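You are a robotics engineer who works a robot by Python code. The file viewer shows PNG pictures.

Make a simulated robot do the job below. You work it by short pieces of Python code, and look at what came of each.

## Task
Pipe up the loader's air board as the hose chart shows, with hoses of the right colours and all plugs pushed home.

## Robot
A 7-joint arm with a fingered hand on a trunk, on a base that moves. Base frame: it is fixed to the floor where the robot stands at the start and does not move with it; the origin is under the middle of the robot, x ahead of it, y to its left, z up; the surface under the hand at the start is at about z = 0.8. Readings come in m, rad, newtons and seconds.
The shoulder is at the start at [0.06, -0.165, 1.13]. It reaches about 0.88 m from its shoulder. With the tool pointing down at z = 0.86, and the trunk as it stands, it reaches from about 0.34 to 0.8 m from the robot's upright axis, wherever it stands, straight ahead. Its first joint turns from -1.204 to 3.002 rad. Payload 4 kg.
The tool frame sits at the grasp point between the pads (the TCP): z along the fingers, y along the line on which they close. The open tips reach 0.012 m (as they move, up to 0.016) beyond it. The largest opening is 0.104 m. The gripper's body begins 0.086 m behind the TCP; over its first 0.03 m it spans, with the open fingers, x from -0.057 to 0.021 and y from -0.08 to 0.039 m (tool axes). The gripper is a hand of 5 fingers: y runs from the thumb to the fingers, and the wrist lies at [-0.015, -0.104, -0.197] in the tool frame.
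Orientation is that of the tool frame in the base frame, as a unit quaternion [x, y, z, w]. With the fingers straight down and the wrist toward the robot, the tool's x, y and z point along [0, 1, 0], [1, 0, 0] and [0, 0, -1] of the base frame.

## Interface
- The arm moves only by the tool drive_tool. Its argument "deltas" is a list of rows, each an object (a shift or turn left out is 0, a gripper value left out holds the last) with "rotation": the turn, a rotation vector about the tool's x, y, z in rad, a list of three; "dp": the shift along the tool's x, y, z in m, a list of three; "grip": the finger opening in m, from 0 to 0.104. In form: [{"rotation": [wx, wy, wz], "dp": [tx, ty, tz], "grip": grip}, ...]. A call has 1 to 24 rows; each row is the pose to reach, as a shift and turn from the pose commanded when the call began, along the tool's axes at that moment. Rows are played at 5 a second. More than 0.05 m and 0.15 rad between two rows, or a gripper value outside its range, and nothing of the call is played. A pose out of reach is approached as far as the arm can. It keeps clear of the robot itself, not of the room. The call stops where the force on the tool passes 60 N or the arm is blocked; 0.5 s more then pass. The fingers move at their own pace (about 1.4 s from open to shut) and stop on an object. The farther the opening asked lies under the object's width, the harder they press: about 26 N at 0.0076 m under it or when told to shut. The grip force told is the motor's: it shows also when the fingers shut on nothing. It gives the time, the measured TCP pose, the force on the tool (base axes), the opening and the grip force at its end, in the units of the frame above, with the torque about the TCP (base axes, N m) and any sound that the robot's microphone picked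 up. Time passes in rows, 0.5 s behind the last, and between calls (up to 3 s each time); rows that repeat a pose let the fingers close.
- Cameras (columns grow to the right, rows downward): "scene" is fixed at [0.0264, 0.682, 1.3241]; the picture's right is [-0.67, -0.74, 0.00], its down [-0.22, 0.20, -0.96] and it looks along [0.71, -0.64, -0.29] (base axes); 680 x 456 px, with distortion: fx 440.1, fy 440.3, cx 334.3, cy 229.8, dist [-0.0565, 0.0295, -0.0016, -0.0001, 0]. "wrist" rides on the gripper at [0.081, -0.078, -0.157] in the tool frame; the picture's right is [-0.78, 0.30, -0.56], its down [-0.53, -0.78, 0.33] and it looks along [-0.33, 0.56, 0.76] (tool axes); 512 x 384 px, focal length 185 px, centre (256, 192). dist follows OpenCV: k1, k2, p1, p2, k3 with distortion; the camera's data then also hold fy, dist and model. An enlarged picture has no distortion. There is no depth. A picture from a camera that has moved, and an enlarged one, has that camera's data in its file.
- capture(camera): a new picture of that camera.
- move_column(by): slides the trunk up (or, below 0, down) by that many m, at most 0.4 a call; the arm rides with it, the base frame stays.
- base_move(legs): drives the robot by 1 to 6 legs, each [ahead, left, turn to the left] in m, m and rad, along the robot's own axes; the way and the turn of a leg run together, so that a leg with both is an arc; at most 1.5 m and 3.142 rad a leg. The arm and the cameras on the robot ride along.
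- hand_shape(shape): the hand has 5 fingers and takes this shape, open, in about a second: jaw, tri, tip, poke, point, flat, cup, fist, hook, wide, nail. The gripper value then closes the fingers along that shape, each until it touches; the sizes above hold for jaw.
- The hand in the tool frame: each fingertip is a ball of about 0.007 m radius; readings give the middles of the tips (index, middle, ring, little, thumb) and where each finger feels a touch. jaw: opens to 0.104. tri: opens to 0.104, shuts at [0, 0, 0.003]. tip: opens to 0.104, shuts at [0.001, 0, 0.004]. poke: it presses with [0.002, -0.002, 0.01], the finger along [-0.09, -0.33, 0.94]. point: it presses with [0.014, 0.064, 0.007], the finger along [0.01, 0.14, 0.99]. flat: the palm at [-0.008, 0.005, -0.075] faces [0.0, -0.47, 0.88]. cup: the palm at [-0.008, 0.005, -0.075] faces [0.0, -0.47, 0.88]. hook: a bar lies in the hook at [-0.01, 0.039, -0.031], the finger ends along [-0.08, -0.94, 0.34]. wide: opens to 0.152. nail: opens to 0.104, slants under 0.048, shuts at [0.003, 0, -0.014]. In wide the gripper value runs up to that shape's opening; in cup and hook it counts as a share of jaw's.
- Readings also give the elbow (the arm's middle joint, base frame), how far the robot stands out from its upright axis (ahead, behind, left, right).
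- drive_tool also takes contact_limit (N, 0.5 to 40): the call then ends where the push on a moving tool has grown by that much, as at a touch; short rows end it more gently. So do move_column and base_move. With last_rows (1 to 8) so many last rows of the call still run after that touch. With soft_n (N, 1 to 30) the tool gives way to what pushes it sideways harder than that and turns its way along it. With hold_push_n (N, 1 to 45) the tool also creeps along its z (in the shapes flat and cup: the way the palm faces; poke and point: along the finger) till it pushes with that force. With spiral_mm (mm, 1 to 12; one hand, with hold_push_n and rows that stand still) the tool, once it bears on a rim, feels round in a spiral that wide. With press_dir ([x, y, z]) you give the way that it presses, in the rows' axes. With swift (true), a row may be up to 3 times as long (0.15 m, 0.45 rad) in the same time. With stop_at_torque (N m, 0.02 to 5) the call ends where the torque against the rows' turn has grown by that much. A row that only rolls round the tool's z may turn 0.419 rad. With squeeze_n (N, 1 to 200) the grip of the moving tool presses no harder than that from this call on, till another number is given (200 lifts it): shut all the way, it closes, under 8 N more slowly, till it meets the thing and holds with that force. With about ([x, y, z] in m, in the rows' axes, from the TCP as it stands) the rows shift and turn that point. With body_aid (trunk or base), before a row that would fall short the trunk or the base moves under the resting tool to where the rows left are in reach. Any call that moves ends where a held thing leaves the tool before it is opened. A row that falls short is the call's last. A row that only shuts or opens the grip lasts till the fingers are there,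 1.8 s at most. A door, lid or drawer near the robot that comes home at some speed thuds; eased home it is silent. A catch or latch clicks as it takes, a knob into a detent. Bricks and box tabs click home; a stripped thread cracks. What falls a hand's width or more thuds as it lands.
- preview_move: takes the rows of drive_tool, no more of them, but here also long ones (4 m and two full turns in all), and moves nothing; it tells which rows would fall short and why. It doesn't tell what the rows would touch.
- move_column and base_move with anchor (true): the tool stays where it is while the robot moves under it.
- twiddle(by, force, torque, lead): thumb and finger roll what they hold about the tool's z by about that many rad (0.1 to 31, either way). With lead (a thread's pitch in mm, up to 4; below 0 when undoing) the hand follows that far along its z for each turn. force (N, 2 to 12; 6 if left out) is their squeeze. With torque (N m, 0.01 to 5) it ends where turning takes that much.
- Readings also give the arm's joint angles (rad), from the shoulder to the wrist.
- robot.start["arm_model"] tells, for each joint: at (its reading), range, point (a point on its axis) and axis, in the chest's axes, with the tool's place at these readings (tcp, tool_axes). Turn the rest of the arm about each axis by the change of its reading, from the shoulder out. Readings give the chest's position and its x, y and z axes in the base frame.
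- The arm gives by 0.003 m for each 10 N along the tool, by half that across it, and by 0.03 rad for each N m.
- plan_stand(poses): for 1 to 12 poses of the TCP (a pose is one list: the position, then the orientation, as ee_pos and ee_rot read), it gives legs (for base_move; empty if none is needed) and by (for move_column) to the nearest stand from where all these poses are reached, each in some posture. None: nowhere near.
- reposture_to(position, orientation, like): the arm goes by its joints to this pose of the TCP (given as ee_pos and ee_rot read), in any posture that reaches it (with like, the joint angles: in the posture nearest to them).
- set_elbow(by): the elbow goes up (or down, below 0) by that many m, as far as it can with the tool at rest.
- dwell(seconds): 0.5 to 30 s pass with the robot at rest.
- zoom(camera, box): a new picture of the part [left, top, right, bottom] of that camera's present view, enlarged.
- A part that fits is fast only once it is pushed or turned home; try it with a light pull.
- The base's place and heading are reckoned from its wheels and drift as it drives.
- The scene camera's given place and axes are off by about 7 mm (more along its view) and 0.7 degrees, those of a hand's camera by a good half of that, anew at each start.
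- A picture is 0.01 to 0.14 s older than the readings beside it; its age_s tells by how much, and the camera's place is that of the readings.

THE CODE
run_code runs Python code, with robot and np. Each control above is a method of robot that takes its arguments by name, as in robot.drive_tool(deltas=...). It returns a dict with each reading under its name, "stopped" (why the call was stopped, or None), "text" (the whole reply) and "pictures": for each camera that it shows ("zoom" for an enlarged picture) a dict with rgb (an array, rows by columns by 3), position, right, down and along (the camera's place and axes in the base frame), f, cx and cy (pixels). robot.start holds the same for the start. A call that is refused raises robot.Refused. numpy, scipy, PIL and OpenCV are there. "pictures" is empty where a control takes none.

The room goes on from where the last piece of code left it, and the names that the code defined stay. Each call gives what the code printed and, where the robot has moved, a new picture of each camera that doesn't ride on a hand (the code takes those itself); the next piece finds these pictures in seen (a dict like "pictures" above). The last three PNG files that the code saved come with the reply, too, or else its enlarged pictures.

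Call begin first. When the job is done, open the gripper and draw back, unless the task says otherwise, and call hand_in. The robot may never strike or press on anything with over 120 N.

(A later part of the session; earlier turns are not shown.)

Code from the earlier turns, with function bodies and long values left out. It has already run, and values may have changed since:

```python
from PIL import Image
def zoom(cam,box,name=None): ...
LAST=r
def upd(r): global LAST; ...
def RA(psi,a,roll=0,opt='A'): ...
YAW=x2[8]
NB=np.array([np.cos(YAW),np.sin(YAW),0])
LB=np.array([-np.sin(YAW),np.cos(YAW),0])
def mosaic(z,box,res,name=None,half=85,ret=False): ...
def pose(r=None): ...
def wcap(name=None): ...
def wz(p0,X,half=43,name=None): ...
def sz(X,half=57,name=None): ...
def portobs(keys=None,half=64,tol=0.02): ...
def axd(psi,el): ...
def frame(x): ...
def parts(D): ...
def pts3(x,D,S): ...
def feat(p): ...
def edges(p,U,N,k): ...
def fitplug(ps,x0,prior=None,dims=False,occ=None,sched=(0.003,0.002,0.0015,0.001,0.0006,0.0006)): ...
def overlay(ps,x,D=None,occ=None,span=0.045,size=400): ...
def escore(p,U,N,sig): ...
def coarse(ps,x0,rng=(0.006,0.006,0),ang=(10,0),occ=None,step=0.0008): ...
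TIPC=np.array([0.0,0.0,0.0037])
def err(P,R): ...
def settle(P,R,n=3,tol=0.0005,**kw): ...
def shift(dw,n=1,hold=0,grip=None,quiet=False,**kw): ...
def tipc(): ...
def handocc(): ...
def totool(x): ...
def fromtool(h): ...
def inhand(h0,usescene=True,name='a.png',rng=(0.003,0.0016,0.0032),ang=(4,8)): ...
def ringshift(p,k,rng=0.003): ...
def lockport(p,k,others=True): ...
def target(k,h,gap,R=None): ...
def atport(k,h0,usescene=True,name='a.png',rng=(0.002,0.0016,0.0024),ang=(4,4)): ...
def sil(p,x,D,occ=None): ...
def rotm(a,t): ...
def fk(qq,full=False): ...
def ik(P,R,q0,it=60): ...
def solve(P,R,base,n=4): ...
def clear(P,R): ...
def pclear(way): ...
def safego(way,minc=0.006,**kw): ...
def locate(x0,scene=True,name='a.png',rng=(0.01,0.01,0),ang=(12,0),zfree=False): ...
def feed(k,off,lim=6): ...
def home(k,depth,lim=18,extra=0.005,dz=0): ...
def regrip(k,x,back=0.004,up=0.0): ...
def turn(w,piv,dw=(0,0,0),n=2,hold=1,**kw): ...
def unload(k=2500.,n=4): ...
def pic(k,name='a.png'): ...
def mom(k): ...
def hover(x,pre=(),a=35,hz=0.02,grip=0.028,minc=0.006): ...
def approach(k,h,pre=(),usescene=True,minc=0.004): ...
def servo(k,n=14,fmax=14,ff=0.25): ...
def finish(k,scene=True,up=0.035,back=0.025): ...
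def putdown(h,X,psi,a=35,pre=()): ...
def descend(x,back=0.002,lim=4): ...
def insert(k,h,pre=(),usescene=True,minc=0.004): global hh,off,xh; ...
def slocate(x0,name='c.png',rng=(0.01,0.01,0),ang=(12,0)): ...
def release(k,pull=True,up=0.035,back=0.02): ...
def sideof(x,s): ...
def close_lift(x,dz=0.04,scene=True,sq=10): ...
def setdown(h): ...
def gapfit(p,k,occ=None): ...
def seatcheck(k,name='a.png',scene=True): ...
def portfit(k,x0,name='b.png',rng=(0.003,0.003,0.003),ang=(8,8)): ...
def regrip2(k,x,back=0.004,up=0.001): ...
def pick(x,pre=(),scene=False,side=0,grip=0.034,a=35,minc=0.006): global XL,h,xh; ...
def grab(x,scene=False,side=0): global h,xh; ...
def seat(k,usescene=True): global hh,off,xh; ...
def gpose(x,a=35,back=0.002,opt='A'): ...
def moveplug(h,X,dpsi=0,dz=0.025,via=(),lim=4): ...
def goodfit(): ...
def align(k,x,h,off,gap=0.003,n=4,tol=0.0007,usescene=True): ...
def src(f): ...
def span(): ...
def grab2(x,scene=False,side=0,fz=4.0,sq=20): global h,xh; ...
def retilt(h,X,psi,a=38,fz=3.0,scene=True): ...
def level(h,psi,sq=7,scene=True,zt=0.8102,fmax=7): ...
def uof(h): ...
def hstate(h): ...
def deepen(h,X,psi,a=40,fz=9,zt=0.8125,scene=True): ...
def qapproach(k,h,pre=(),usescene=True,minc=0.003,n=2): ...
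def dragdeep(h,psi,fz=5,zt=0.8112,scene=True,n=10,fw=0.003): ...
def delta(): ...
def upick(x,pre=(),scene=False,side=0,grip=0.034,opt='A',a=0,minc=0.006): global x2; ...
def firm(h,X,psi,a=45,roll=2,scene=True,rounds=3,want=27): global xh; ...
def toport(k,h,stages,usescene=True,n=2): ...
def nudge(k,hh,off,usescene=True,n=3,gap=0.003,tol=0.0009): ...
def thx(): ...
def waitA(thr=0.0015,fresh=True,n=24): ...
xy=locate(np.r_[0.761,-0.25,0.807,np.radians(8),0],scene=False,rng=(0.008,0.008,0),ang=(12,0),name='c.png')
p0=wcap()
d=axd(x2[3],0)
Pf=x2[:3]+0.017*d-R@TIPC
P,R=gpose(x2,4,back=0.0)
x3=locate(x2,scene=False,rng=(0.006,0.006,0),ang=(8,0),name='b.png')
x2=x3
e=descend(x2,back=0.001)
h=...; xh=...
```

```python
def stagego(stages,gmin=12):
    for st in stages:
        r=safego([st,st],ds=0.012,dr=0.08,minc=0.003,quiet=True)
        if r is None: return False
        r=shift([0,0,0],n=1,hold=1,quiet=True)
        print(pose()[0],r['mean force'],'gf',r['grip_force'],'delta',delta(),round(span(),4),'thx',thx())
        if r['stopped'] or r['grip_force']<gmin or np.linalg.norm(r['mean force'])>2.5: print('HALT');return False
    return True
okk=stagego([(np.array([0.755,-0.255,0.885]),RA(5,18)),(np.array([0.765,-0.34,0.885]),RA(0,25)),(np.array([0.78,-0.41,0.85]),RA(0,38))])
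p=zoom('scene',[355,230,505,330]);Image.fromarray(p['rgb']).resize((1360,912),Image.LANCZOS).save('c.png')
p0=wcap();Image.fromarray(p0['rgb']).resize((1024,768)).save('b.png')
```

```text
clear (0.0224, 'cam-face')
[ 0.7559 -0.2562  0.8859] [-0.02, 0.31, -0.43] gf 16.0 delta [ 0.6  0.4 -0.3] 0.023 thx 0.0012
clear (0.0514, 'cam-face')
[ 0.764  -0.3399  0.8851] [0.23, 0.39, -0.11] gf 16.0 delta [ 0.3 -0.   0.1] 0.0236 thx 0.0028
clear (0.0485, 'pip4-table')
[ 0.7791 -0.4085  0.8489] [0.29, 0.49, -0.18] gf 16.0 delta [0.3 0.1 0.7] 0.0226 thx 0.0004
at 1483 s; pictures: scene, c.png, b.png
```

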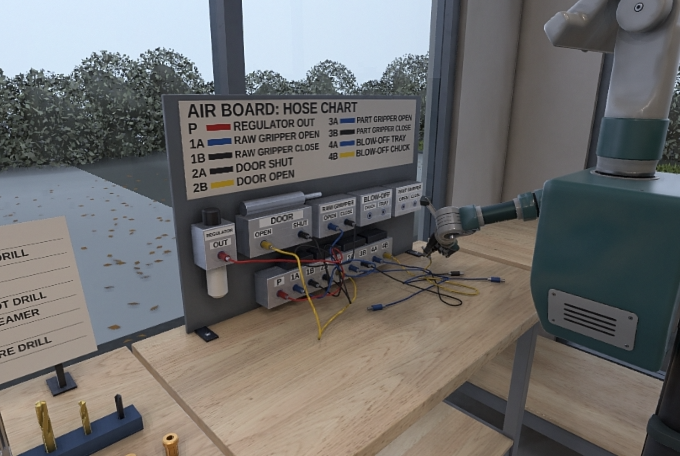

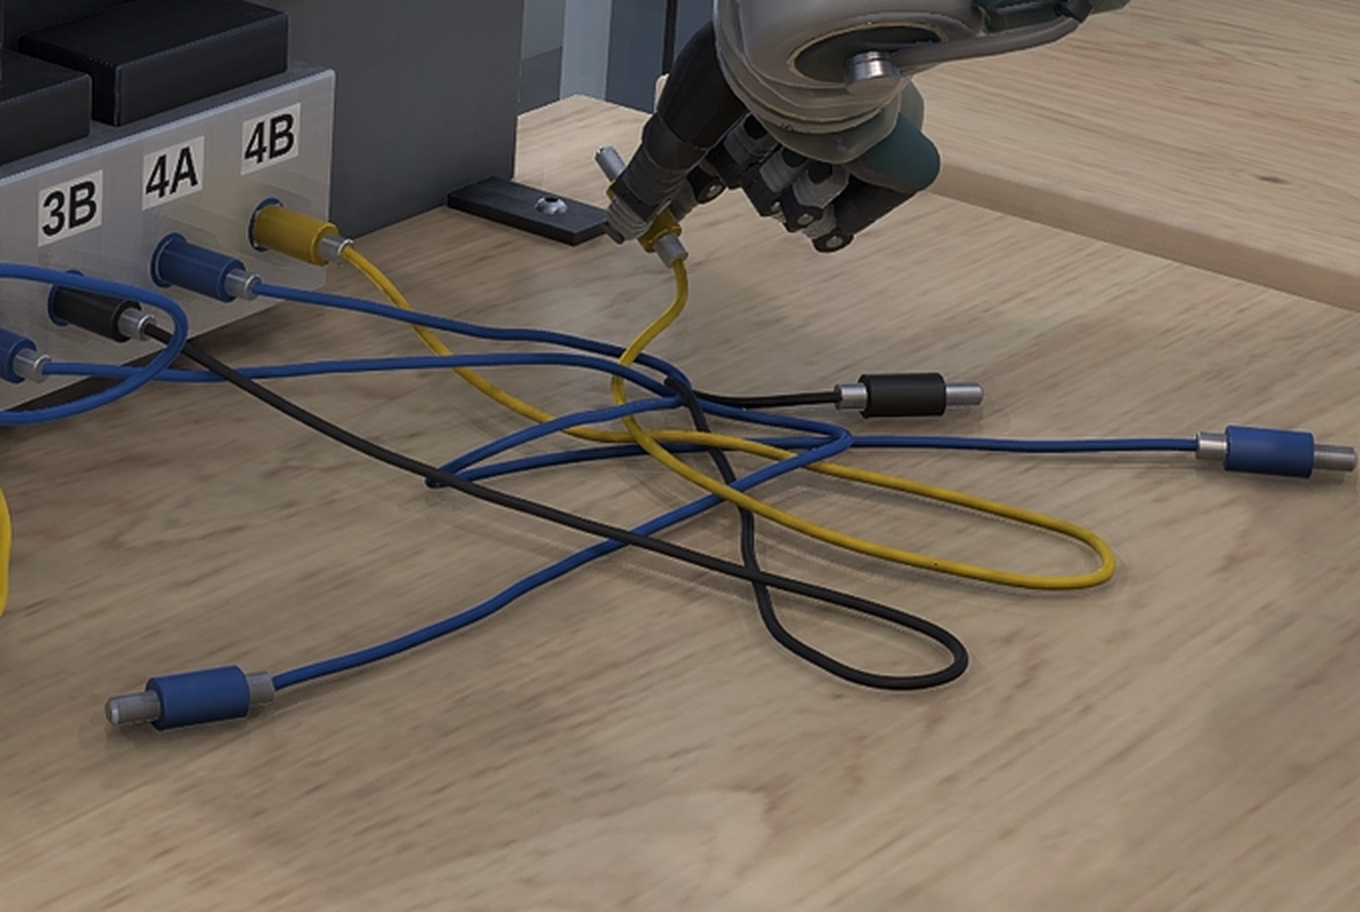

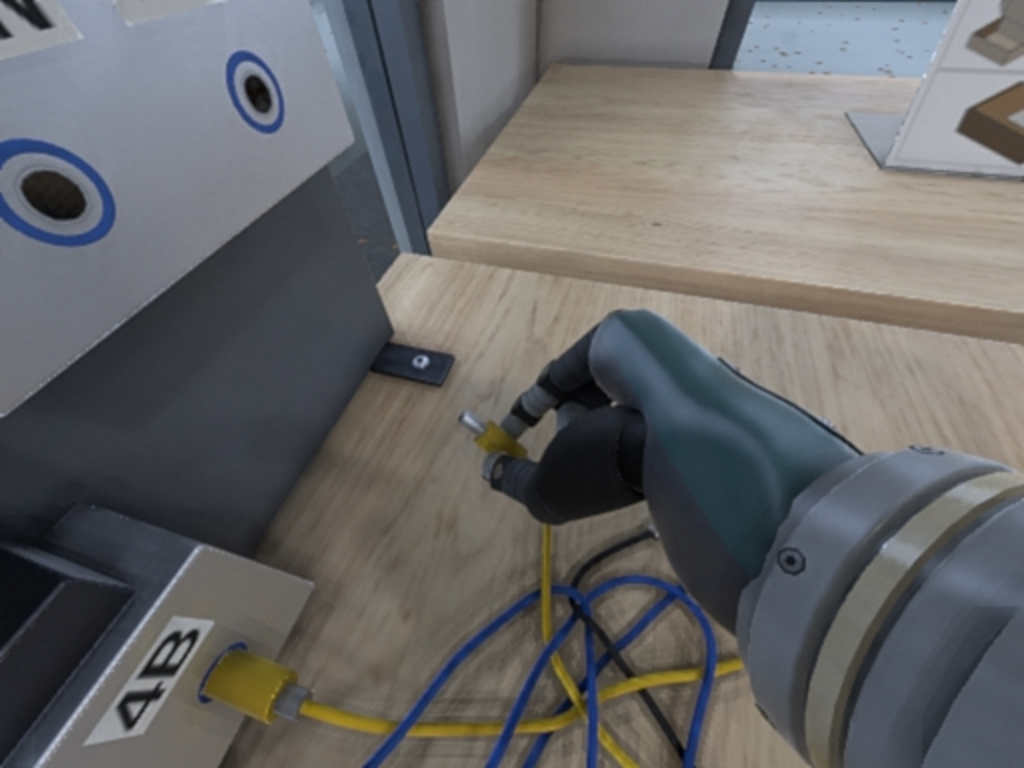

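```python
def firm(h,X,psi,aa=(45,47,47),scene=True,want=27,sq=16):
    global xh
    upd(robot.drive_tool(deltas=[{'grip':0.0}]*2,squeeze_n=sq))
    for j,a in enumerate(aa):
        R=RA(psi,a,2 if a<46 else 3);P=np.r_[X[:2],0.832]-R@TIPC
        r=safego([(P,R)],minc=0.003,ds=0.015,dr=0.1,quiet=True)
        if r is None or r['stopped']: print('firm not done');return h
        xh,h=dragdeep(h,psi,fz=5.5,zt=0.8075,n=13,fw=0.0025,scene=scene)
        if np.degrees(np.arcsin(h[1][2]))>=want or LAST['grip_force']<0.75*sq: break
    print('gf',LAST['grip_force'],delta())
    return h
h=firm(h,np.array([0.78,-0.415]),0,aa=(36,46))
```

```text
clear (0.0348, 'pip4-table')
0.816 [0.9, 0.9, 0.9] 16.0 [[0.0008, 0.0083, 0.0039], None, None, None, [0.0003, -0.0059, 0.003]] 0.0226
0.8143 [-0.3, 0.5, 1.2] 16.1 [[0.0005, 0.0077, 0.0042], None, None, None, [0.0001, -0.0057, 0.0028]] 0.0226
0.8133 [-0.6, 1.0, 2.4] 15.6 [[0.0014, 0.0077, 0.0038], None, None, None, [-0.0002, -0.0048, 0.0033]] 0.0226
0.8127 [-1.6, 2.0, 2.0] 15.7 [[0.0008, 0.0085, 0.004], None, None, None, [0.0002, -0.0064, 0.0035]] 0.0226
0.8112 [-1.7, 2.0, 3.0] 15.7 [[0.0007, 0.0081, 0.0034], None, None, None, [0.0003, -0.0063, 0.0033]] 0.0226
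0.8101 [-1.4, 1.2, 4.0] 16.1 [[0.0006, 0.0076, 0.0039], None, None, None, [0.0, -0.006, 0.0028]] 0.0226
0.81 [-2.0, 0.3, 4.1] 15.9 [[0.0011, 0.0073, 0.0036], None, None, None, [-0.0001, -0.0067, 0.0017]] 0.0226
0.8093 [-3.3, 1.1, 7.5] 15.9 [[0.0012, 0.0075, 0.0047], None, None, None, [0.0001, -0.0063, 0.0019]] 0.0222
0.8084 [0.1, 2.3, 6.7] 16.0 [[0.0064, 0.0066, 0.0044], None, None, None, [0.0006, -0.0069, 0.004]] 0.0226
0.8091 [-0.5, 0.3, 8.7] 15.5 [[0.0003, 0.0089, 0.0069], None, None, None, [0.0037, -0.0049, 0.0037]] 0.0215
0.8102 [-2.7, 0.6, 7.7] 16.2 [[0.0002, 0.0085, 0.0077], None, None, None, [0.0029, -0.007, 0.0033]] 0.0222
0.8069 [-0.5, 1.0, 5.2] 16.0 [[0.0083, 0.0075, 0.006], None, None, None, [0.0019, -0.0063, 0.0039]] 0.0236
plug [ 0.8136 -0.4179  0.8337] [-1.4821 13.067 ] tool [0.0026 0.0016 0.0044] [0.9212 0.017  0.3886] ym 0.0007 [(48, 51), (39, 53)]
offset 0.0006 span 0.0226 gf 15.7 reltilt 22.9 [[0.0027, 0.0075, 0.004], None, None, None, [0.0007, -0.0058, 0.0024]]
[ 0.001   0.012   0.0056  0.0011 -0.0105  0.0031]
clear (0.024, 'pip4-table')
0.8178 [0.0, 0.1, 1.0] 16.0 [[0.0019, 0.0077, 0.0042], None, None, None, [0.001, -0.0058, 0.0031]] 0.0233
0.8169 [-0.3, 0.3, -0.7] 15.8 [[0.0025, 0.0086, 0.0036], None, None, None, [0.0009, -0.0065, 0.0035]] 0.0233
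0.8152 [0.2, 0.6, 0.2] 16.1 [[0.0012, 0.0075, 0.0036], None, None, None, [0.0009, -0.0061, 0.0033]] 0.0232
0.8141 [0.1, -0.7, -0.3] 15.8 [[0.0017, 0.0077, 0.0045], None, None, None, [0.0008, -0.006, 0.0035]] 0.0232
0.8137 [0.0, -0.2, -0.6] 16.2 [[0.0024, 0.0083, 0.0042], None, None, None, [0.0009, -0.0055, 0.0029]] 0.0226
0.8115 [-0.5, 0.2, -0.5] 16.3 [[0.0018, 0.0076, 0.0041], None, None, None, [0.0009, -0.0052, 0.0024]] 0.023
0.8093 [0.2, 0.6, 0.6] 16.5 [[0.0018, 0.0084, 0.0038], None, None, None, [0.0012, -0.0064, 0.0026]] 0.0238
0.8094 [-0.9, 0.1, 2.4] 16.2 [[0.0013, 0.0078, 0.0053], None, None, None, [0.0011, -0.0054, 0.0024]] 0.0234
0.8088 [-1.0, 0.5, 3.7] 15.5 [[0.0006, 0.0087, 0.0057], None, None, None, [0.0006, -0.0062, 0.0015]] 0.0234
0.809 [-2.6, 0.5, 6.7] 16.0 [[0.0001, 0.0092, 0.006], None, None, None, [0.0012, -0.006, 0.003]] 0.0234
0.8093 [-2.2, 0.7, 5.3] 15.7 [[-0.0004, 0.0092, 0.006], None, None, None, [0.0013, -0.0058, 0.0029]] 0.0234
0.8097 [-3.3, 0.7, 7.8] 16.2 [[0.0001, 0.0099, 0.0065], None, None, None, [0.0013, -0.0057, 0.0029]] 0.0234
0.8081 [-3.3, 0.9, 9.4] 16.1 [[0.0, 0.0093, 0.0071], None, None, None, [0.0017, -0.0059, 0.0029]] 0.023
plug [ 0.8142 -0.4176  0.8338] [-2.052  11.7035] tool [0.0009 0.0013 0.0034] [0.8299 0.022  0.5575] ym 0.0 [(46, 47), (46, 52)]
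offset -0.0001 span 0.0224 gf 15.7 reltilt 33.9 [[0.0013, 0.0064, 0.0041], None, None, None, [0.0008, -0.0057, 0.0023]]
[ 0.0012  0.0111  0.0047  0.0007 -0.0111  0.002 ]
gf 15.7 [ 0.1  0.4 -0.1]
at 1509 s; pictures: scene, a.png
```

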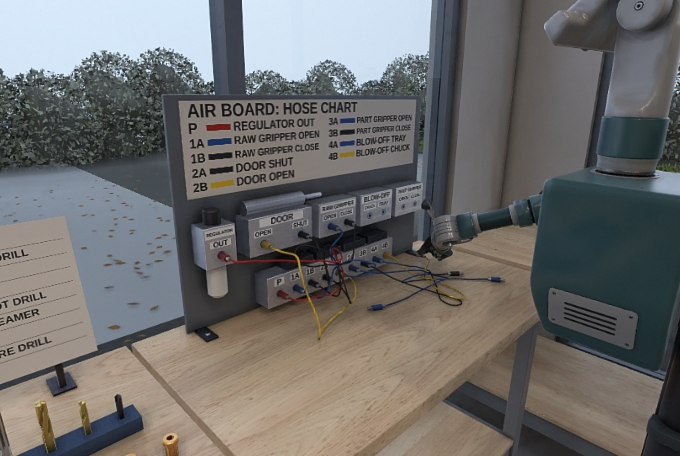

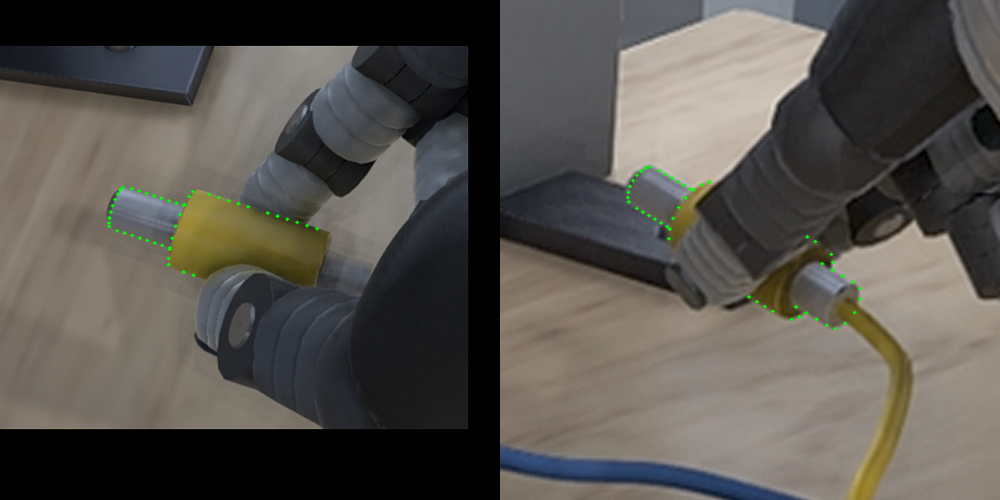

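```python
def toport(k,h,stages,usescene=True,n=2,gmin=11):
    if not stagego(stages,gmin): return None
    P,R=target(k,h,0.008,RA(np.degrees(YAW),30))
    r=safego([(P-NB*0.012+[0,0,0.001],R),(P,R),(P,R)],ds=0.008,contact_limit=5,minc=0.003)
    if r is None or r['stopped']: return None
    xh,hh,off=atport(k,h,usescene,rng=(0.003,0.0024,0.0024),ang=(8,4),name='c.png');hstate(hh)
    xh,hh,off=align(k,xh,hh,off,gap=0.004,usescene=usescene,tol=0.001,n=n);hstate(hh);print(delta(),thx())
    print('clear',clear(*pose()),clear(pose()[0]+NB*(0.0135-off[0]),pose()[1]))
    return xh,hh,off
upd(robot.drive_tool(deltas=[{'grip':0.0}]*1,squeeze_n=15))
P,R=target('BC',h,0.008,RA(np.degrees(YAW),30))
res_=toport('BC',h,[(np.array([0.775,-0.39,0.885]),RA(0,38)),(np.array([0.76,-0.29,0.94]),R),(P-NB*0.04+[0,-0.01,-0.005],R)],n=1)
if res_: xh,hh,off=res_
```

```text
clear (0.0449, 'pip4-table')
[ 0.7735 -0.3896  0.8858] [-0.21, -0.11, 0.05] gf 15.6 delta [-0.6 -0.2 -0.5] 0.0248 thx 0.0048
clear (0.0912, 'cam-face')
[ 0.7595 -0.2893  0.939 ] [-0.01, 0.09, -0.13] gf 15.2 delta [ 0.3 -0.1  0.3] 0.0236 thx -0.0002
clear (0.0845, 'pip-face')
[ 0.7717 -0.2238  0.9875] [0.22, -0.77, -0.21] gf 15.3 delta [-0.2  0.4 -0.2] 0.0237 thx 0.0008
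clear (0.0442, 'pip-face')
t 1519.3 pos [0.8088, -0.2183, 0.9917] F [0.2, -0.7, 0.0] T [0.0, -0.04, 0.01] w 0.0065 gf 15.7 q [1.522, 0.681, -1.511, 1.599, -2.456, 1.763, -0.602]  
   > touch: [[0.0023, 0.0082, 0.0038], -, -, -, [0.0031, -0.0054, 0.0033]]
  ring [('BC', [-0.4, -0.3], 0.42)]
  ring [('BC', [-0.1, 0.0], 0.37)]
BC tip (in,left,up) mm [-7.7  3.2 -2.6] yaw,el [11.9 -3.9] tool [0.0014 0.0019 0.0041] [ 0.7772 -0.1804  0.6028] ym 0.0008 [(27, 49), (25, 47)]
offset -0.0013 span 0.0231 gf 15.7 reltilt 37.1 [[0.0023, 0.0082, 0.0038], None, None, None, [0.0031, -0.0054, 0.0033]]
  ring [('BC', [-0.5, -0.3], 0.42)]
  ring [('BC', [-0.0, 0.1], 0.38)]
BC tip (in,left,up) mm [-9.7 12.4  3.6] yaw,el [32.3  6.8] tool [0.0034 0.0011 0.0038] [ 0.775  -0.5085  0.3752] ym 0.0008 [(41, 49), (33, 51)]
poor fit
offset 0.0 span 0.0231 gf 15.7 reltilt 22.0 [[0.0023, 0.0082, 0.0038], None, None, None, [0.0031, -0.0054, 0.0033]]
[-0.2  0.6 -0.1] 0.0039
clear (0.044, 'pip-face') (0.0208, 'pip-face')
at 1520 s; pictures: scene, c.png, a.png
```

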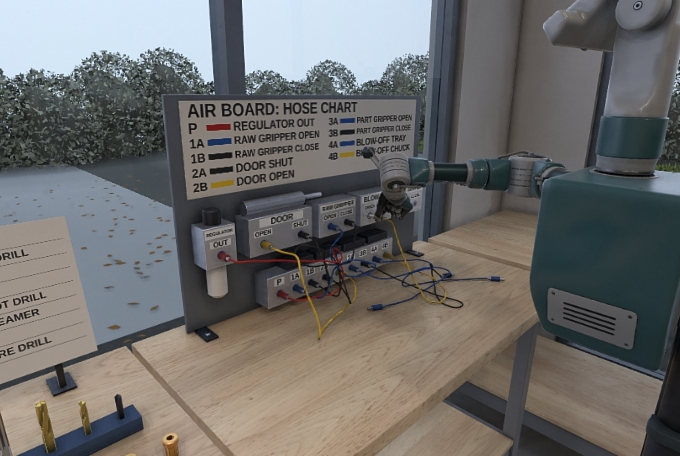

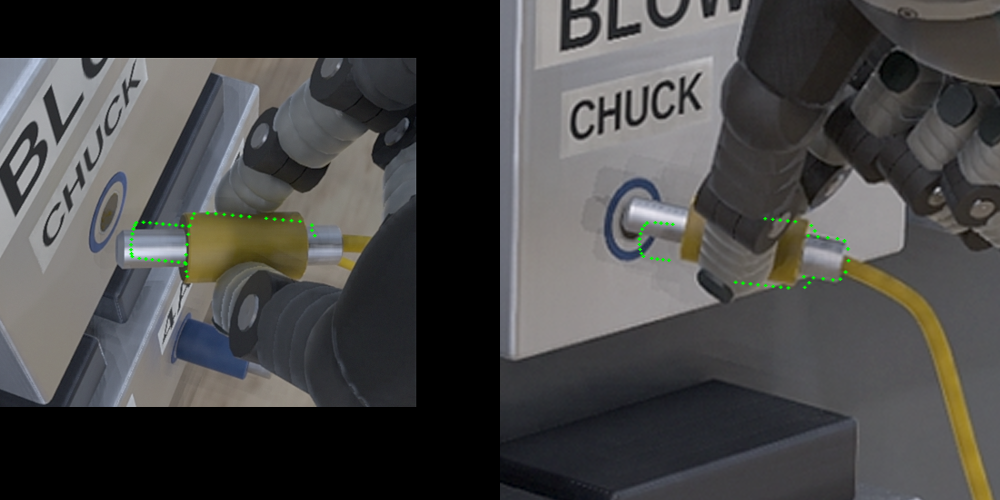

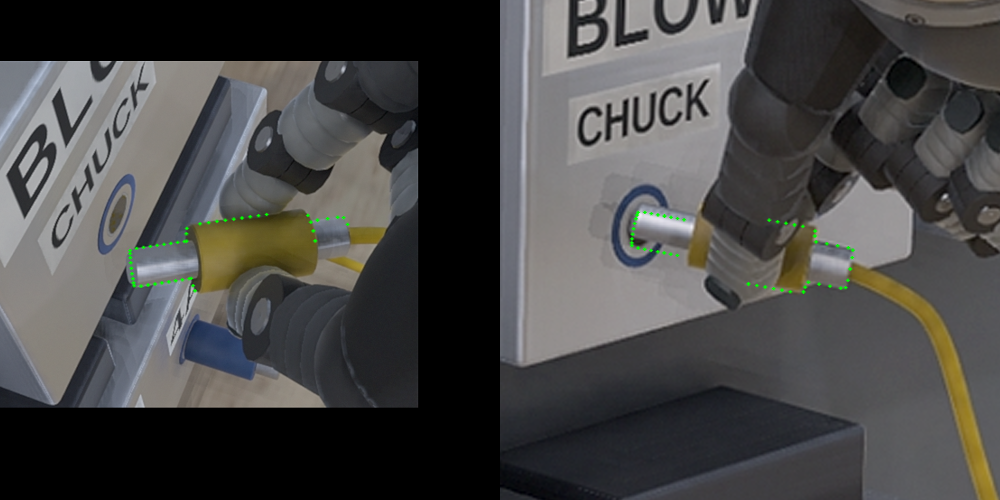

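```python
def calm(n=16,need=5):
    log=[]
    for i in range(n):
        upd(robot.dwell(seconds=0.5));f=LAST['fingertips'];d=delta()
        log.append((round(f[0][0]*1000,1),round(f[4][0]*1000,1),LAST['grip_force'],None if d is None else float(d[2])))
        if d is None: break
        if len(log)>=need and np.ptp([l[0]-l[1] for l in log[-need:]])<0.8: break
    print(log);return len(log)<n
shift(-NB*0.004,n=1,quiet=True)
upd(robot.drive_tool(deltas=[{'grip':0.0}]*1,squeeze_n=11))
print(calm())
hB=(np.array([0.002,0.001,0.004]),np.array([0.85,-0.05,0.52]))
xh,hh,off=atport('BC',hB,True,rng=(0.003,0.0024,0.0024),ang=(24,12));hstate(hh)
```

```text
[(2.3, 0.8, 10.4, -0.4), (2.3, 0.8, 11.6, -0.7), (0.6, 1.2, 10.9, -0.1), (0.6, 1.3, 10.9, -0.7), (0.6, 1.3, 11.1, -0.2), (0.6, 1.3, 11.2, -0.4), (0.6, 1.3, 11.1, -0.9)]
True
  ring [('BC', [-0.2, -0.1], 0.49)]
  ring [('BC', [0.0, -0.0], 0.42)]
BC tip (in,left,up) mm [-11.7   1.8   6.4] yaw,el [ 2.8 12. ] tool [0.001  0.0009 0.0034] [ 0.9268 -0.0219  0.375 ] ym 0.0003 [(42, 45), (39, 46)]
offset 0.0005 span 0.0236 gf 11.1 reltilt 22.0 [[0.0001, 0.0077, 0.0036], None, None, None, [0.0015, -0.0062, 0.0023]]
at 1526 s; pictures: scene, a.png
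```

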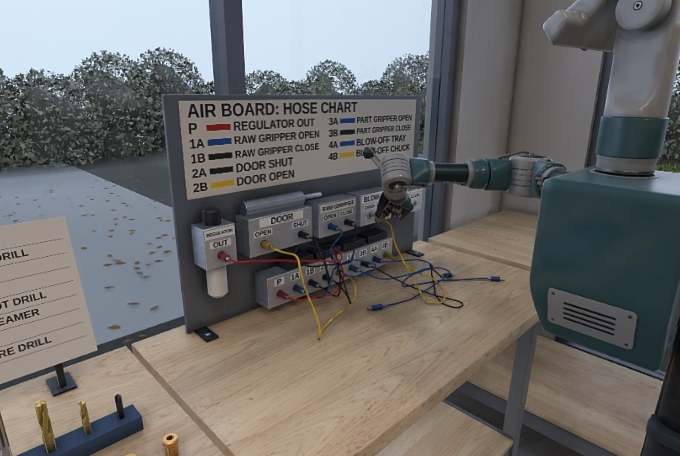

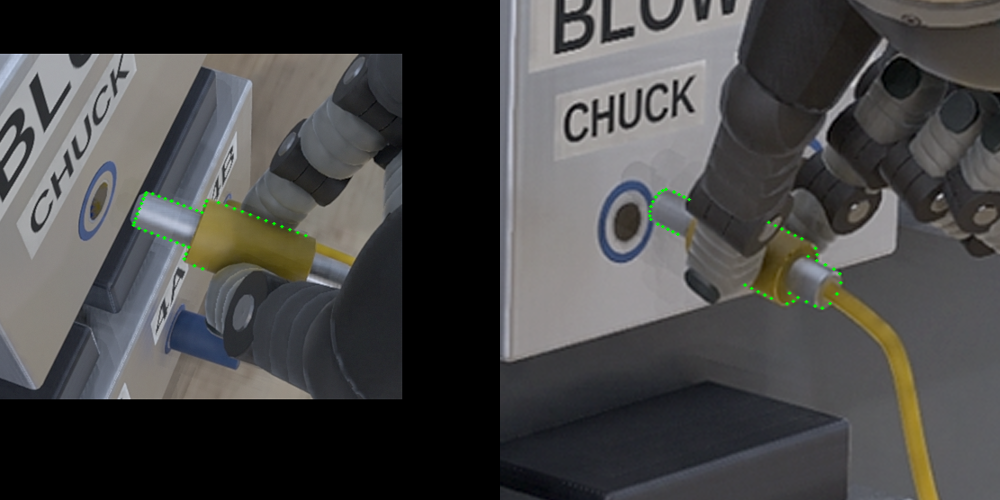

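```python
def lineup(k,hh,usescene=True,a=26):
    P,R=target(k,hh,0.005,RA(np.degrees(YAW),a))
    r=safego([(P,R),(P,R)],ds=0.006,dr=0.08,contact_limit=5,minc=0.003,quiet=True)
    xh,hh,off=atport(k,hh,usescene,ang=(8,4))
    if np.hypot(off[1],off[2])>0.0009 and goodfit():
        xh,hh,off=nudge(k,hh,off,usescene=usescene,n=3)
    hstate(hh);print(np.array(LAST['fingertips'])[[0,4],0],clear(pose()[0]+NB*(0.0135-off[0]),pose()[1]))
    return xh,hh,off
xh,hh,off=lineup('BC',hh)
if np.hypot(off[1],off[2])<0.001 and abs(xh[3]-YAW)<0.12 and abs(xh[4])<0.12:
    feed('BC',off,lim=4)
    xh,hh,off=atport('BC',hh,True,rng=(0.003,0.0016,0.0016),ang=(4,0),name='b.png');hstate(hh)
```

```text
clear (0.0357, 'thenar-face')
no ring
  ring [('BC', [-0.1, -0.1], 0.33)]
BC tip (in,left,up) mm [-5.7  1.4 -0.6] yaw,el [-0.1  1. ] tool [0.0011 0.0004 0.0043] [ 0.9337 -0.0233  0.3572] ym 0.0003 [(40, 43), (39, 43)]
no ring
  ring [('BC', [-0.1, -0.0], 0.33)]
BC tip (in,left,up) mm [-4.3  1.4  0.6] yaw,el [4.4 1.5] tool [0.0011 0.0012 0.0036] [ 0.9325 -0.1012  0.3466] ym 0.0004 [(40, 45), (41, 45)]
no ring
  ring [('BC', [-0.1, -0.1], 0.31)]
BC tip (in,left,up) mm [-2.9  0.  -0.5] yaw,el [4.4 1.5] tool [0.0014 0.0013 0.0041] [ 0.9322 -0.1014  0.3474] ym 0.0004 [(40, 45), (42, 45)]
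offset -0.0003 span 0.0237 gf 11.3 reltilt 20.3 [[0.0012, 0.0083, 0.0044], None, None, None, [-0.0007, -0.0057, 0.0033]]
[ 0.0006 -0.0005] (0.0175, 'thenar-face')
t 1531.3 pos [0.8214, -0.219, 0.9924] F [-2.7, 0.4, -0.9] T [-0.02, -0.01, -0.04] w 0.0075 gf 11.7 q [1.564, 0.56, -1.499, 1.34, -2.311, 1.829, -0.78] STOP stopped in row 9: the force on the tool changed by as much as was asked; the commanded pose now lies on the row's line, as far along as the tool got
   > touch: [[0.001, 0.0076, 0.0043], -, -, -, [0.0017, -0.0059, 0.0039]]
   > stopped in row 9: the force on the tool changed by as much as was asked; the commanded pose now lies on the row's line, as far along as the tool got
tip depth by arm 4.8
no ring
  ring [('BC', [-0.3, 0.2], 0.22)]
BC tip (in,left,up) mm [ 3.7 -0.8 -0.3] yaw,el [3.5 2.1] tool [0.0003 0.0011 0.0041] [ 0.937  -0.0862  0.3386] ym 0.0006 [(29, 30), (30, 32)]
offset -0.0005 span 0.0232 gf 11.7 reltilt 19.8 [[0.001, 0.0076, 0.0043], None, None, None, [0.0017, -0.0059, 0.0039]]
at 1531 s; pictures: scene, a.png, b.png
```

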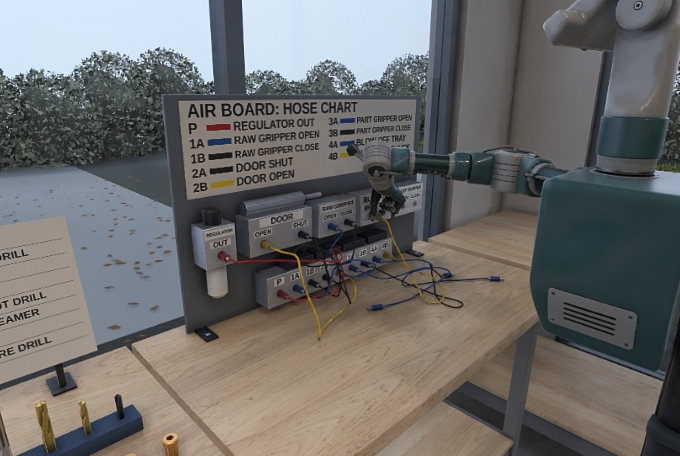

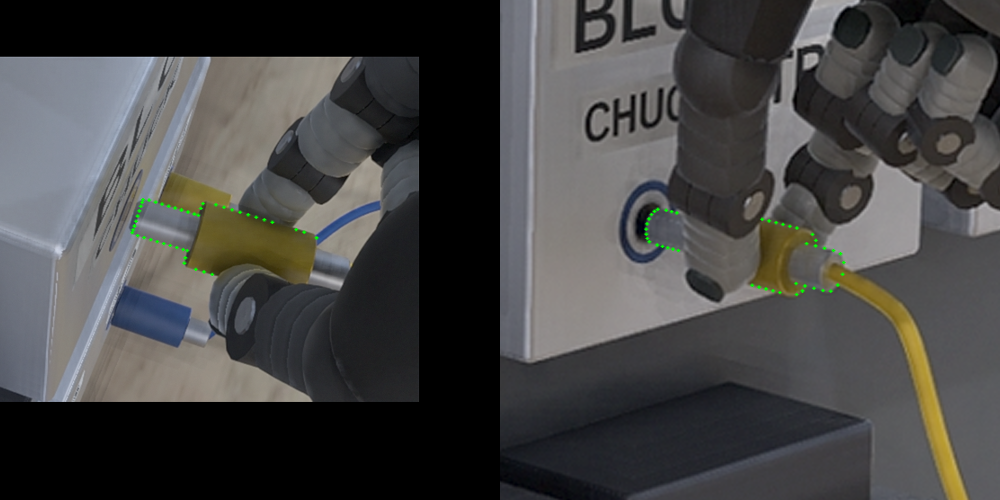

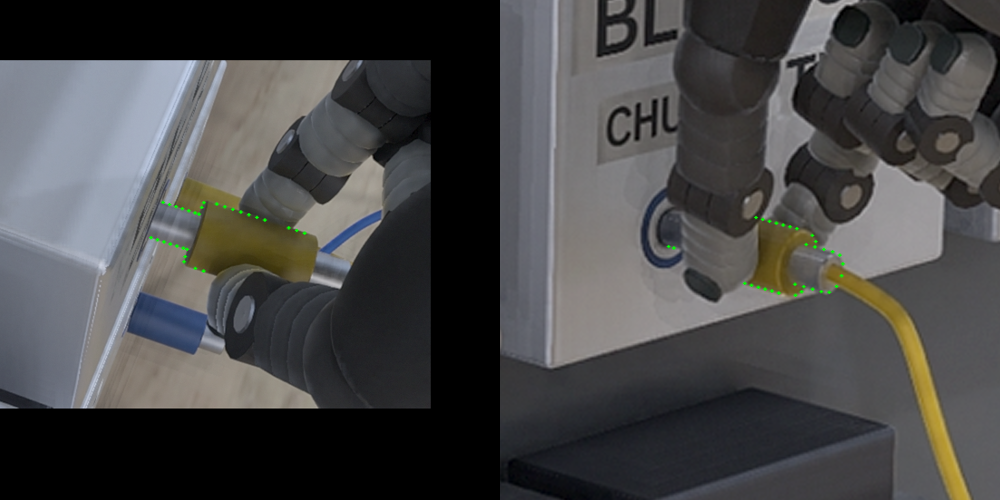

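```python
shift(LB*0.001+[0,0,0.0005],n=1,quiet=True)
sn=servo('BC',n=2)
upd(robot.drive_tool(deltas=[{'grip':0.0}]*1,squeeze_n=24))
if not sn: sn=servo('BC')
pic('BC');print(sn)
```

```text
0 F [-4.1 -0.5 -0.5] m [ 0.   -0.01  0.05] d [ 0.4 -0.   0.8] gf 10.9 tips [  1  12   5   0 -11   2]  
1 F [-4.8 -0.1 -0.3] m [-0.03 -0.01 -0.  ] d [2.5 0.1 0.1] gf 10.7 tips [  1  12   5   0 -11   2]  
0 F [-5.9  0.2  0.3] m [-0.01  0.03 -0.04] d [ 0.3 -0.   0.3] gf 24.2 tips [  1  12   5   0 -10   3]  
1 F [-9.4 -0.3  0.1] m [-0.03 -0.02  0.  ] d [1.7 0.6 1.1] gf 24.4 tips [  1  12   5  -1 -11   2]  
2 F [-11.8  -0.4   0.3] m [ 0.03 -0.01 -0.04] d [2.3 0.8 1.5] gf 23.7 tips [  1  12   5  -1 -11   2]  
3 F [-11.4  -1.5   1.1] m [0.02 0.03 0.02] d [ 5.1  1.6 -0.1] gf 24.5 tips [  1  12   5   1 -10   2] snap 
True
at 1537 s; pictures: scene, a.png
```

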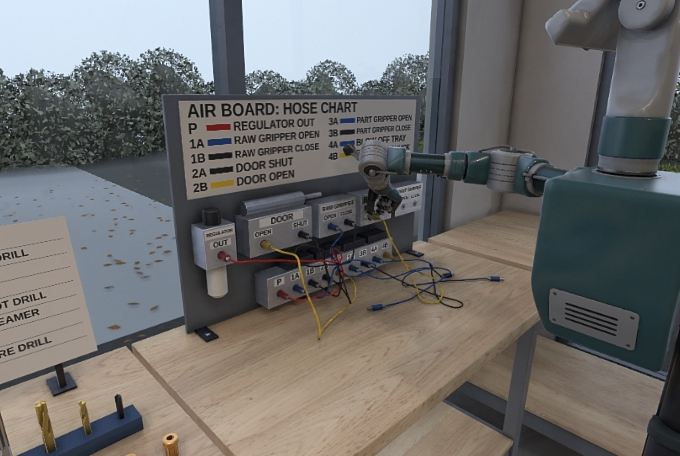

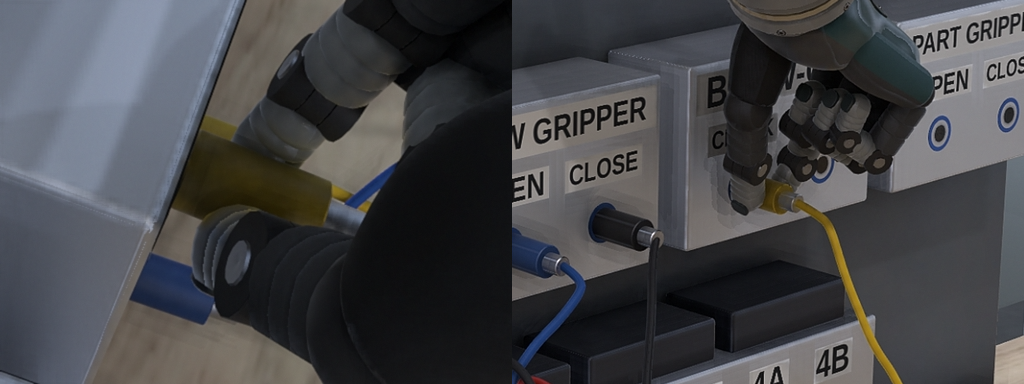

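```python
r=shift(NB*0.001,n=1,hold=1,quiet=True);print(r['ft_force'],r.get('heard'))
finish('BC',scene=True)
r=safego([(np.array([0.74,-0.25,1.07]),RA(5,22)),(np.array([0.62,-0.40,1.03]),RA(55,12))],grip=0.034)
upd(robot.dwell(seconds=1.0))
mosaic(0.805,(0.50,0.86,-0.52,-0.02),0.0005,name='a.png')
p=zoom('scene',[355,200,515,330]);Image.fromarray(p['rgb']).resize((1360,912),Image.LANCZOS).save('b.png')
```

```text
[-10.4, -0.7, 1.8] None
final push [-11.7, -1.6, 0.6]
unloaded [-0.92, -0.16, -0.95]
pull N 3.6 moved mm 0.4
t 1545.2 pos [0.8034, -0.2178, 1.0277] F [-0.8, -0.2, -0.6] T [-0.01, -0.04, 0.01] w 0.0271 gf 0.0 q [1.662, 0.592, -1.553, 1.417, -2.222, 1.871, -0.75]  
BC wrist gap mm -0.2 score 0.91 ring 0.13
BC scene gap mm -1.6 score 0.94 ring 0.2
clear (0.0679, 'pip-face')
t 1548.5 pos [0.615, -0.4037, 1.0297] F [0.1, 0.6, 0.0] T [0.02, 0.02, 0.01] w 0.0326 gf 0.1 q [1.852, 1.59, -1.635, 2.021, -1.967, 1.283, -2.004]
at 1550 s; pictures: scene, c.png, a.png, b.png
```

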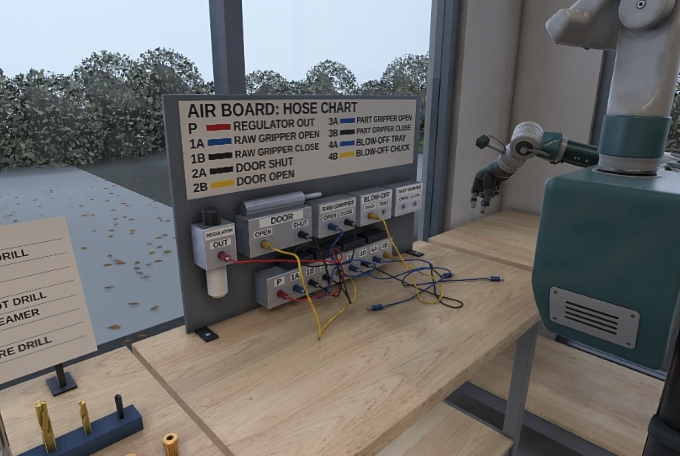

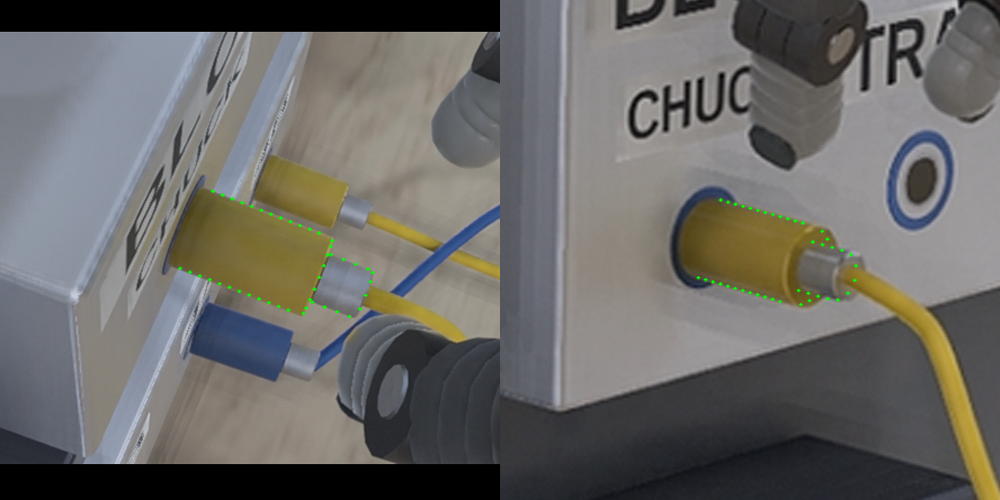

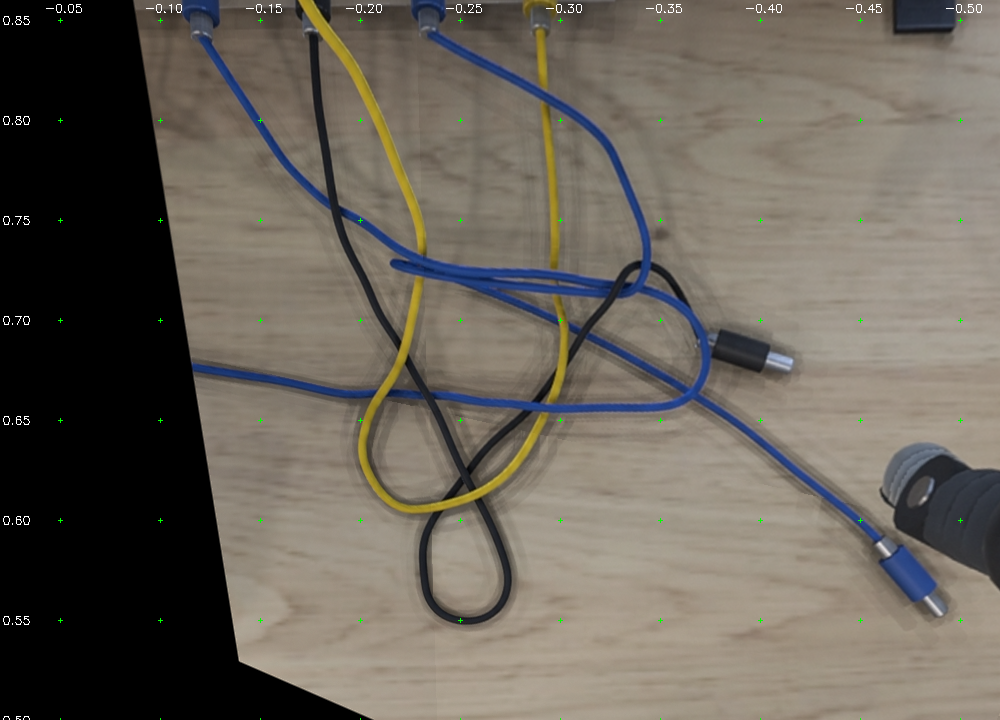

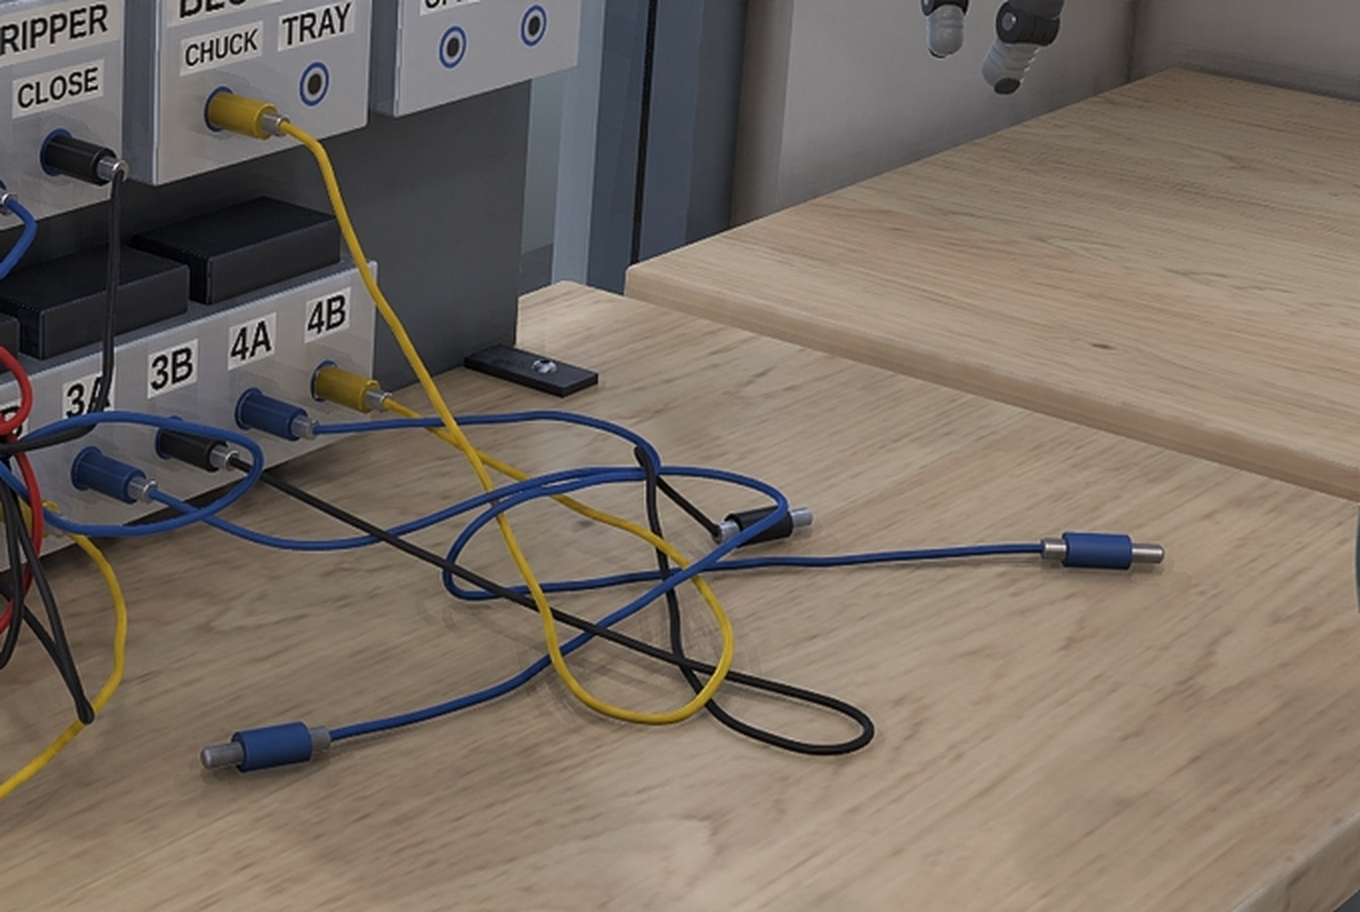

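```python
xb=locate(np.r_[0.685,-0.392,0.807,np.radians(-105),0],scene=True,rng=(0.008,0.008,0),ang=(12,0),name='c.png')
xb=np.r_[xb[:2],0.807,xb[3],0]
P,R=gpose(xb,0,back=0.001);print(clear(P,R))
r=safego([(np.array([0.61,-0.42,1.0]),RA(-20,8)),(np.array([0.62,-0.43,0.93]),R)])
print(LAST['elbow'])
r=safego([(P+[-0.005,-0.03,0.06],R),(P+[0,-0.004,0.03],R)],contact_limit=6,grip=0.031)
upd(robot.dwell(seconds=0.5))
x2=locate(xb,scene=False,rng=(0.006,0.006,0),ang=(8,0),name='b.png')
```

```text
plug [ 0.6895 -0.3867  0.8068] [-107.3163    0.2018] [(70, 75), (60, 69)]
(0.0027, 'wrist-face')
clear (0.0897, 'wrist-face')
t 1555.0 pos [0.6131, -0.4309, 0.9296] F [-0.3, 0.0, 0.1] T [0.01, -0.05, -0.04] w 0.0326 gf 0.1 q [1.782, 0.942, -2.065, 0.993, -1.093, 1.993, 0.316]  
[0.401, -0.4215, 1.1866]
NOT GOING (0.0028, 'wrist-face') every row is in reach
plug [ 0.6884 -0.3868  0.8068] [-107.2503    2.0027] [(67, 75)]
at 1556 s; pictures: scene, c.png, b.png
```

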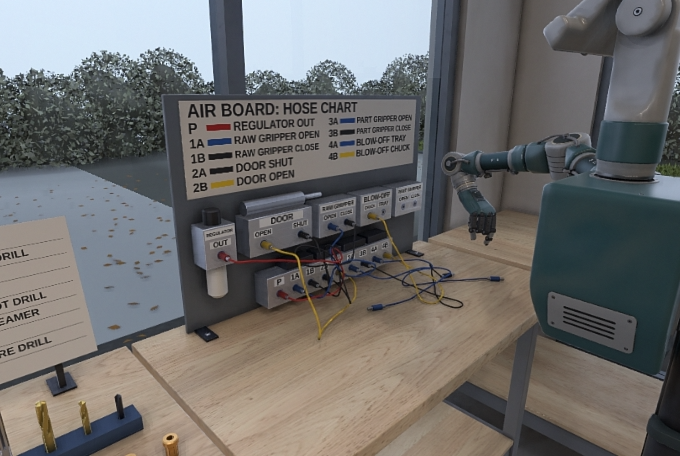

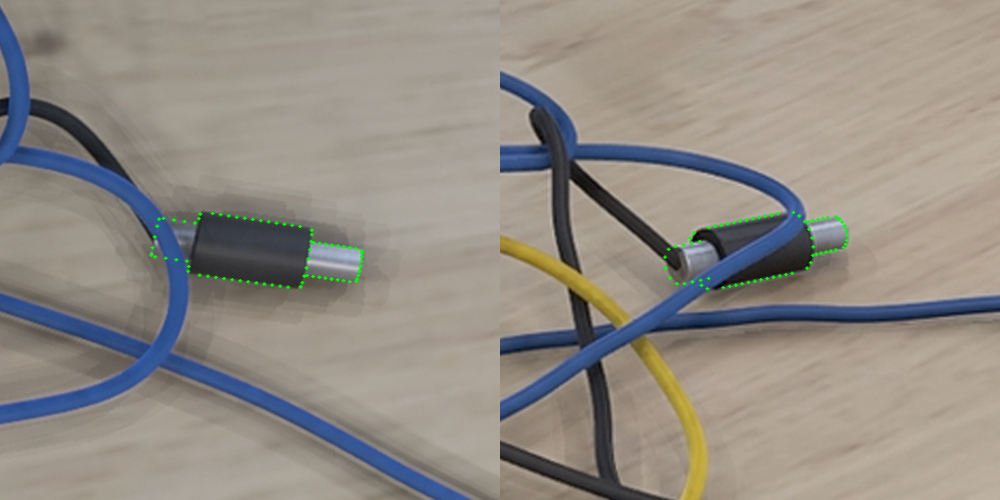

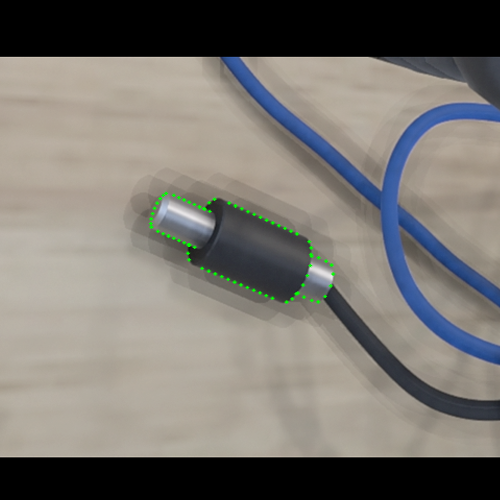

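```python
xb=x2
R=RA(-113,0,2.3);P=xb[:3]-0.001*axd(xb[3],0)-R@TIPC;print(clear(P,R))
r=safego([(P+[-0.015,-0.03,0.06],R),(P+[0,-0.004,0.03],R)],contact_limit=6,grip=0.031)
upd(robot.dwell(seconds=0.5))
x2=locate(xb,scene=False,rng=(0.006,0.006,0),ang=(8,0),name='b.png')
p=zoom('scene',[375,170,515,310]);Image.fromarray(p['rgb']).save('c.png')
```

```text
(0.0137, 'wrist-face')
clear (0.0138, 'wrist-face')
t 1561.5 pos [0.6861, -0.3916, 0.8405] F [-0.4, -0.7, 0.9] T [0.0, 0.02, 0.03] w 0.0293 gf 0.1 q [1.522, 0.634, -2.035, 0.52, -1.012, 1.883, 0.244]  
plug [ 0.691  -0.3857  0.8067] [-106.8168    1.7645] [(63, 68)]
at 1562 s; pictures: scene, b.png, c.png
```

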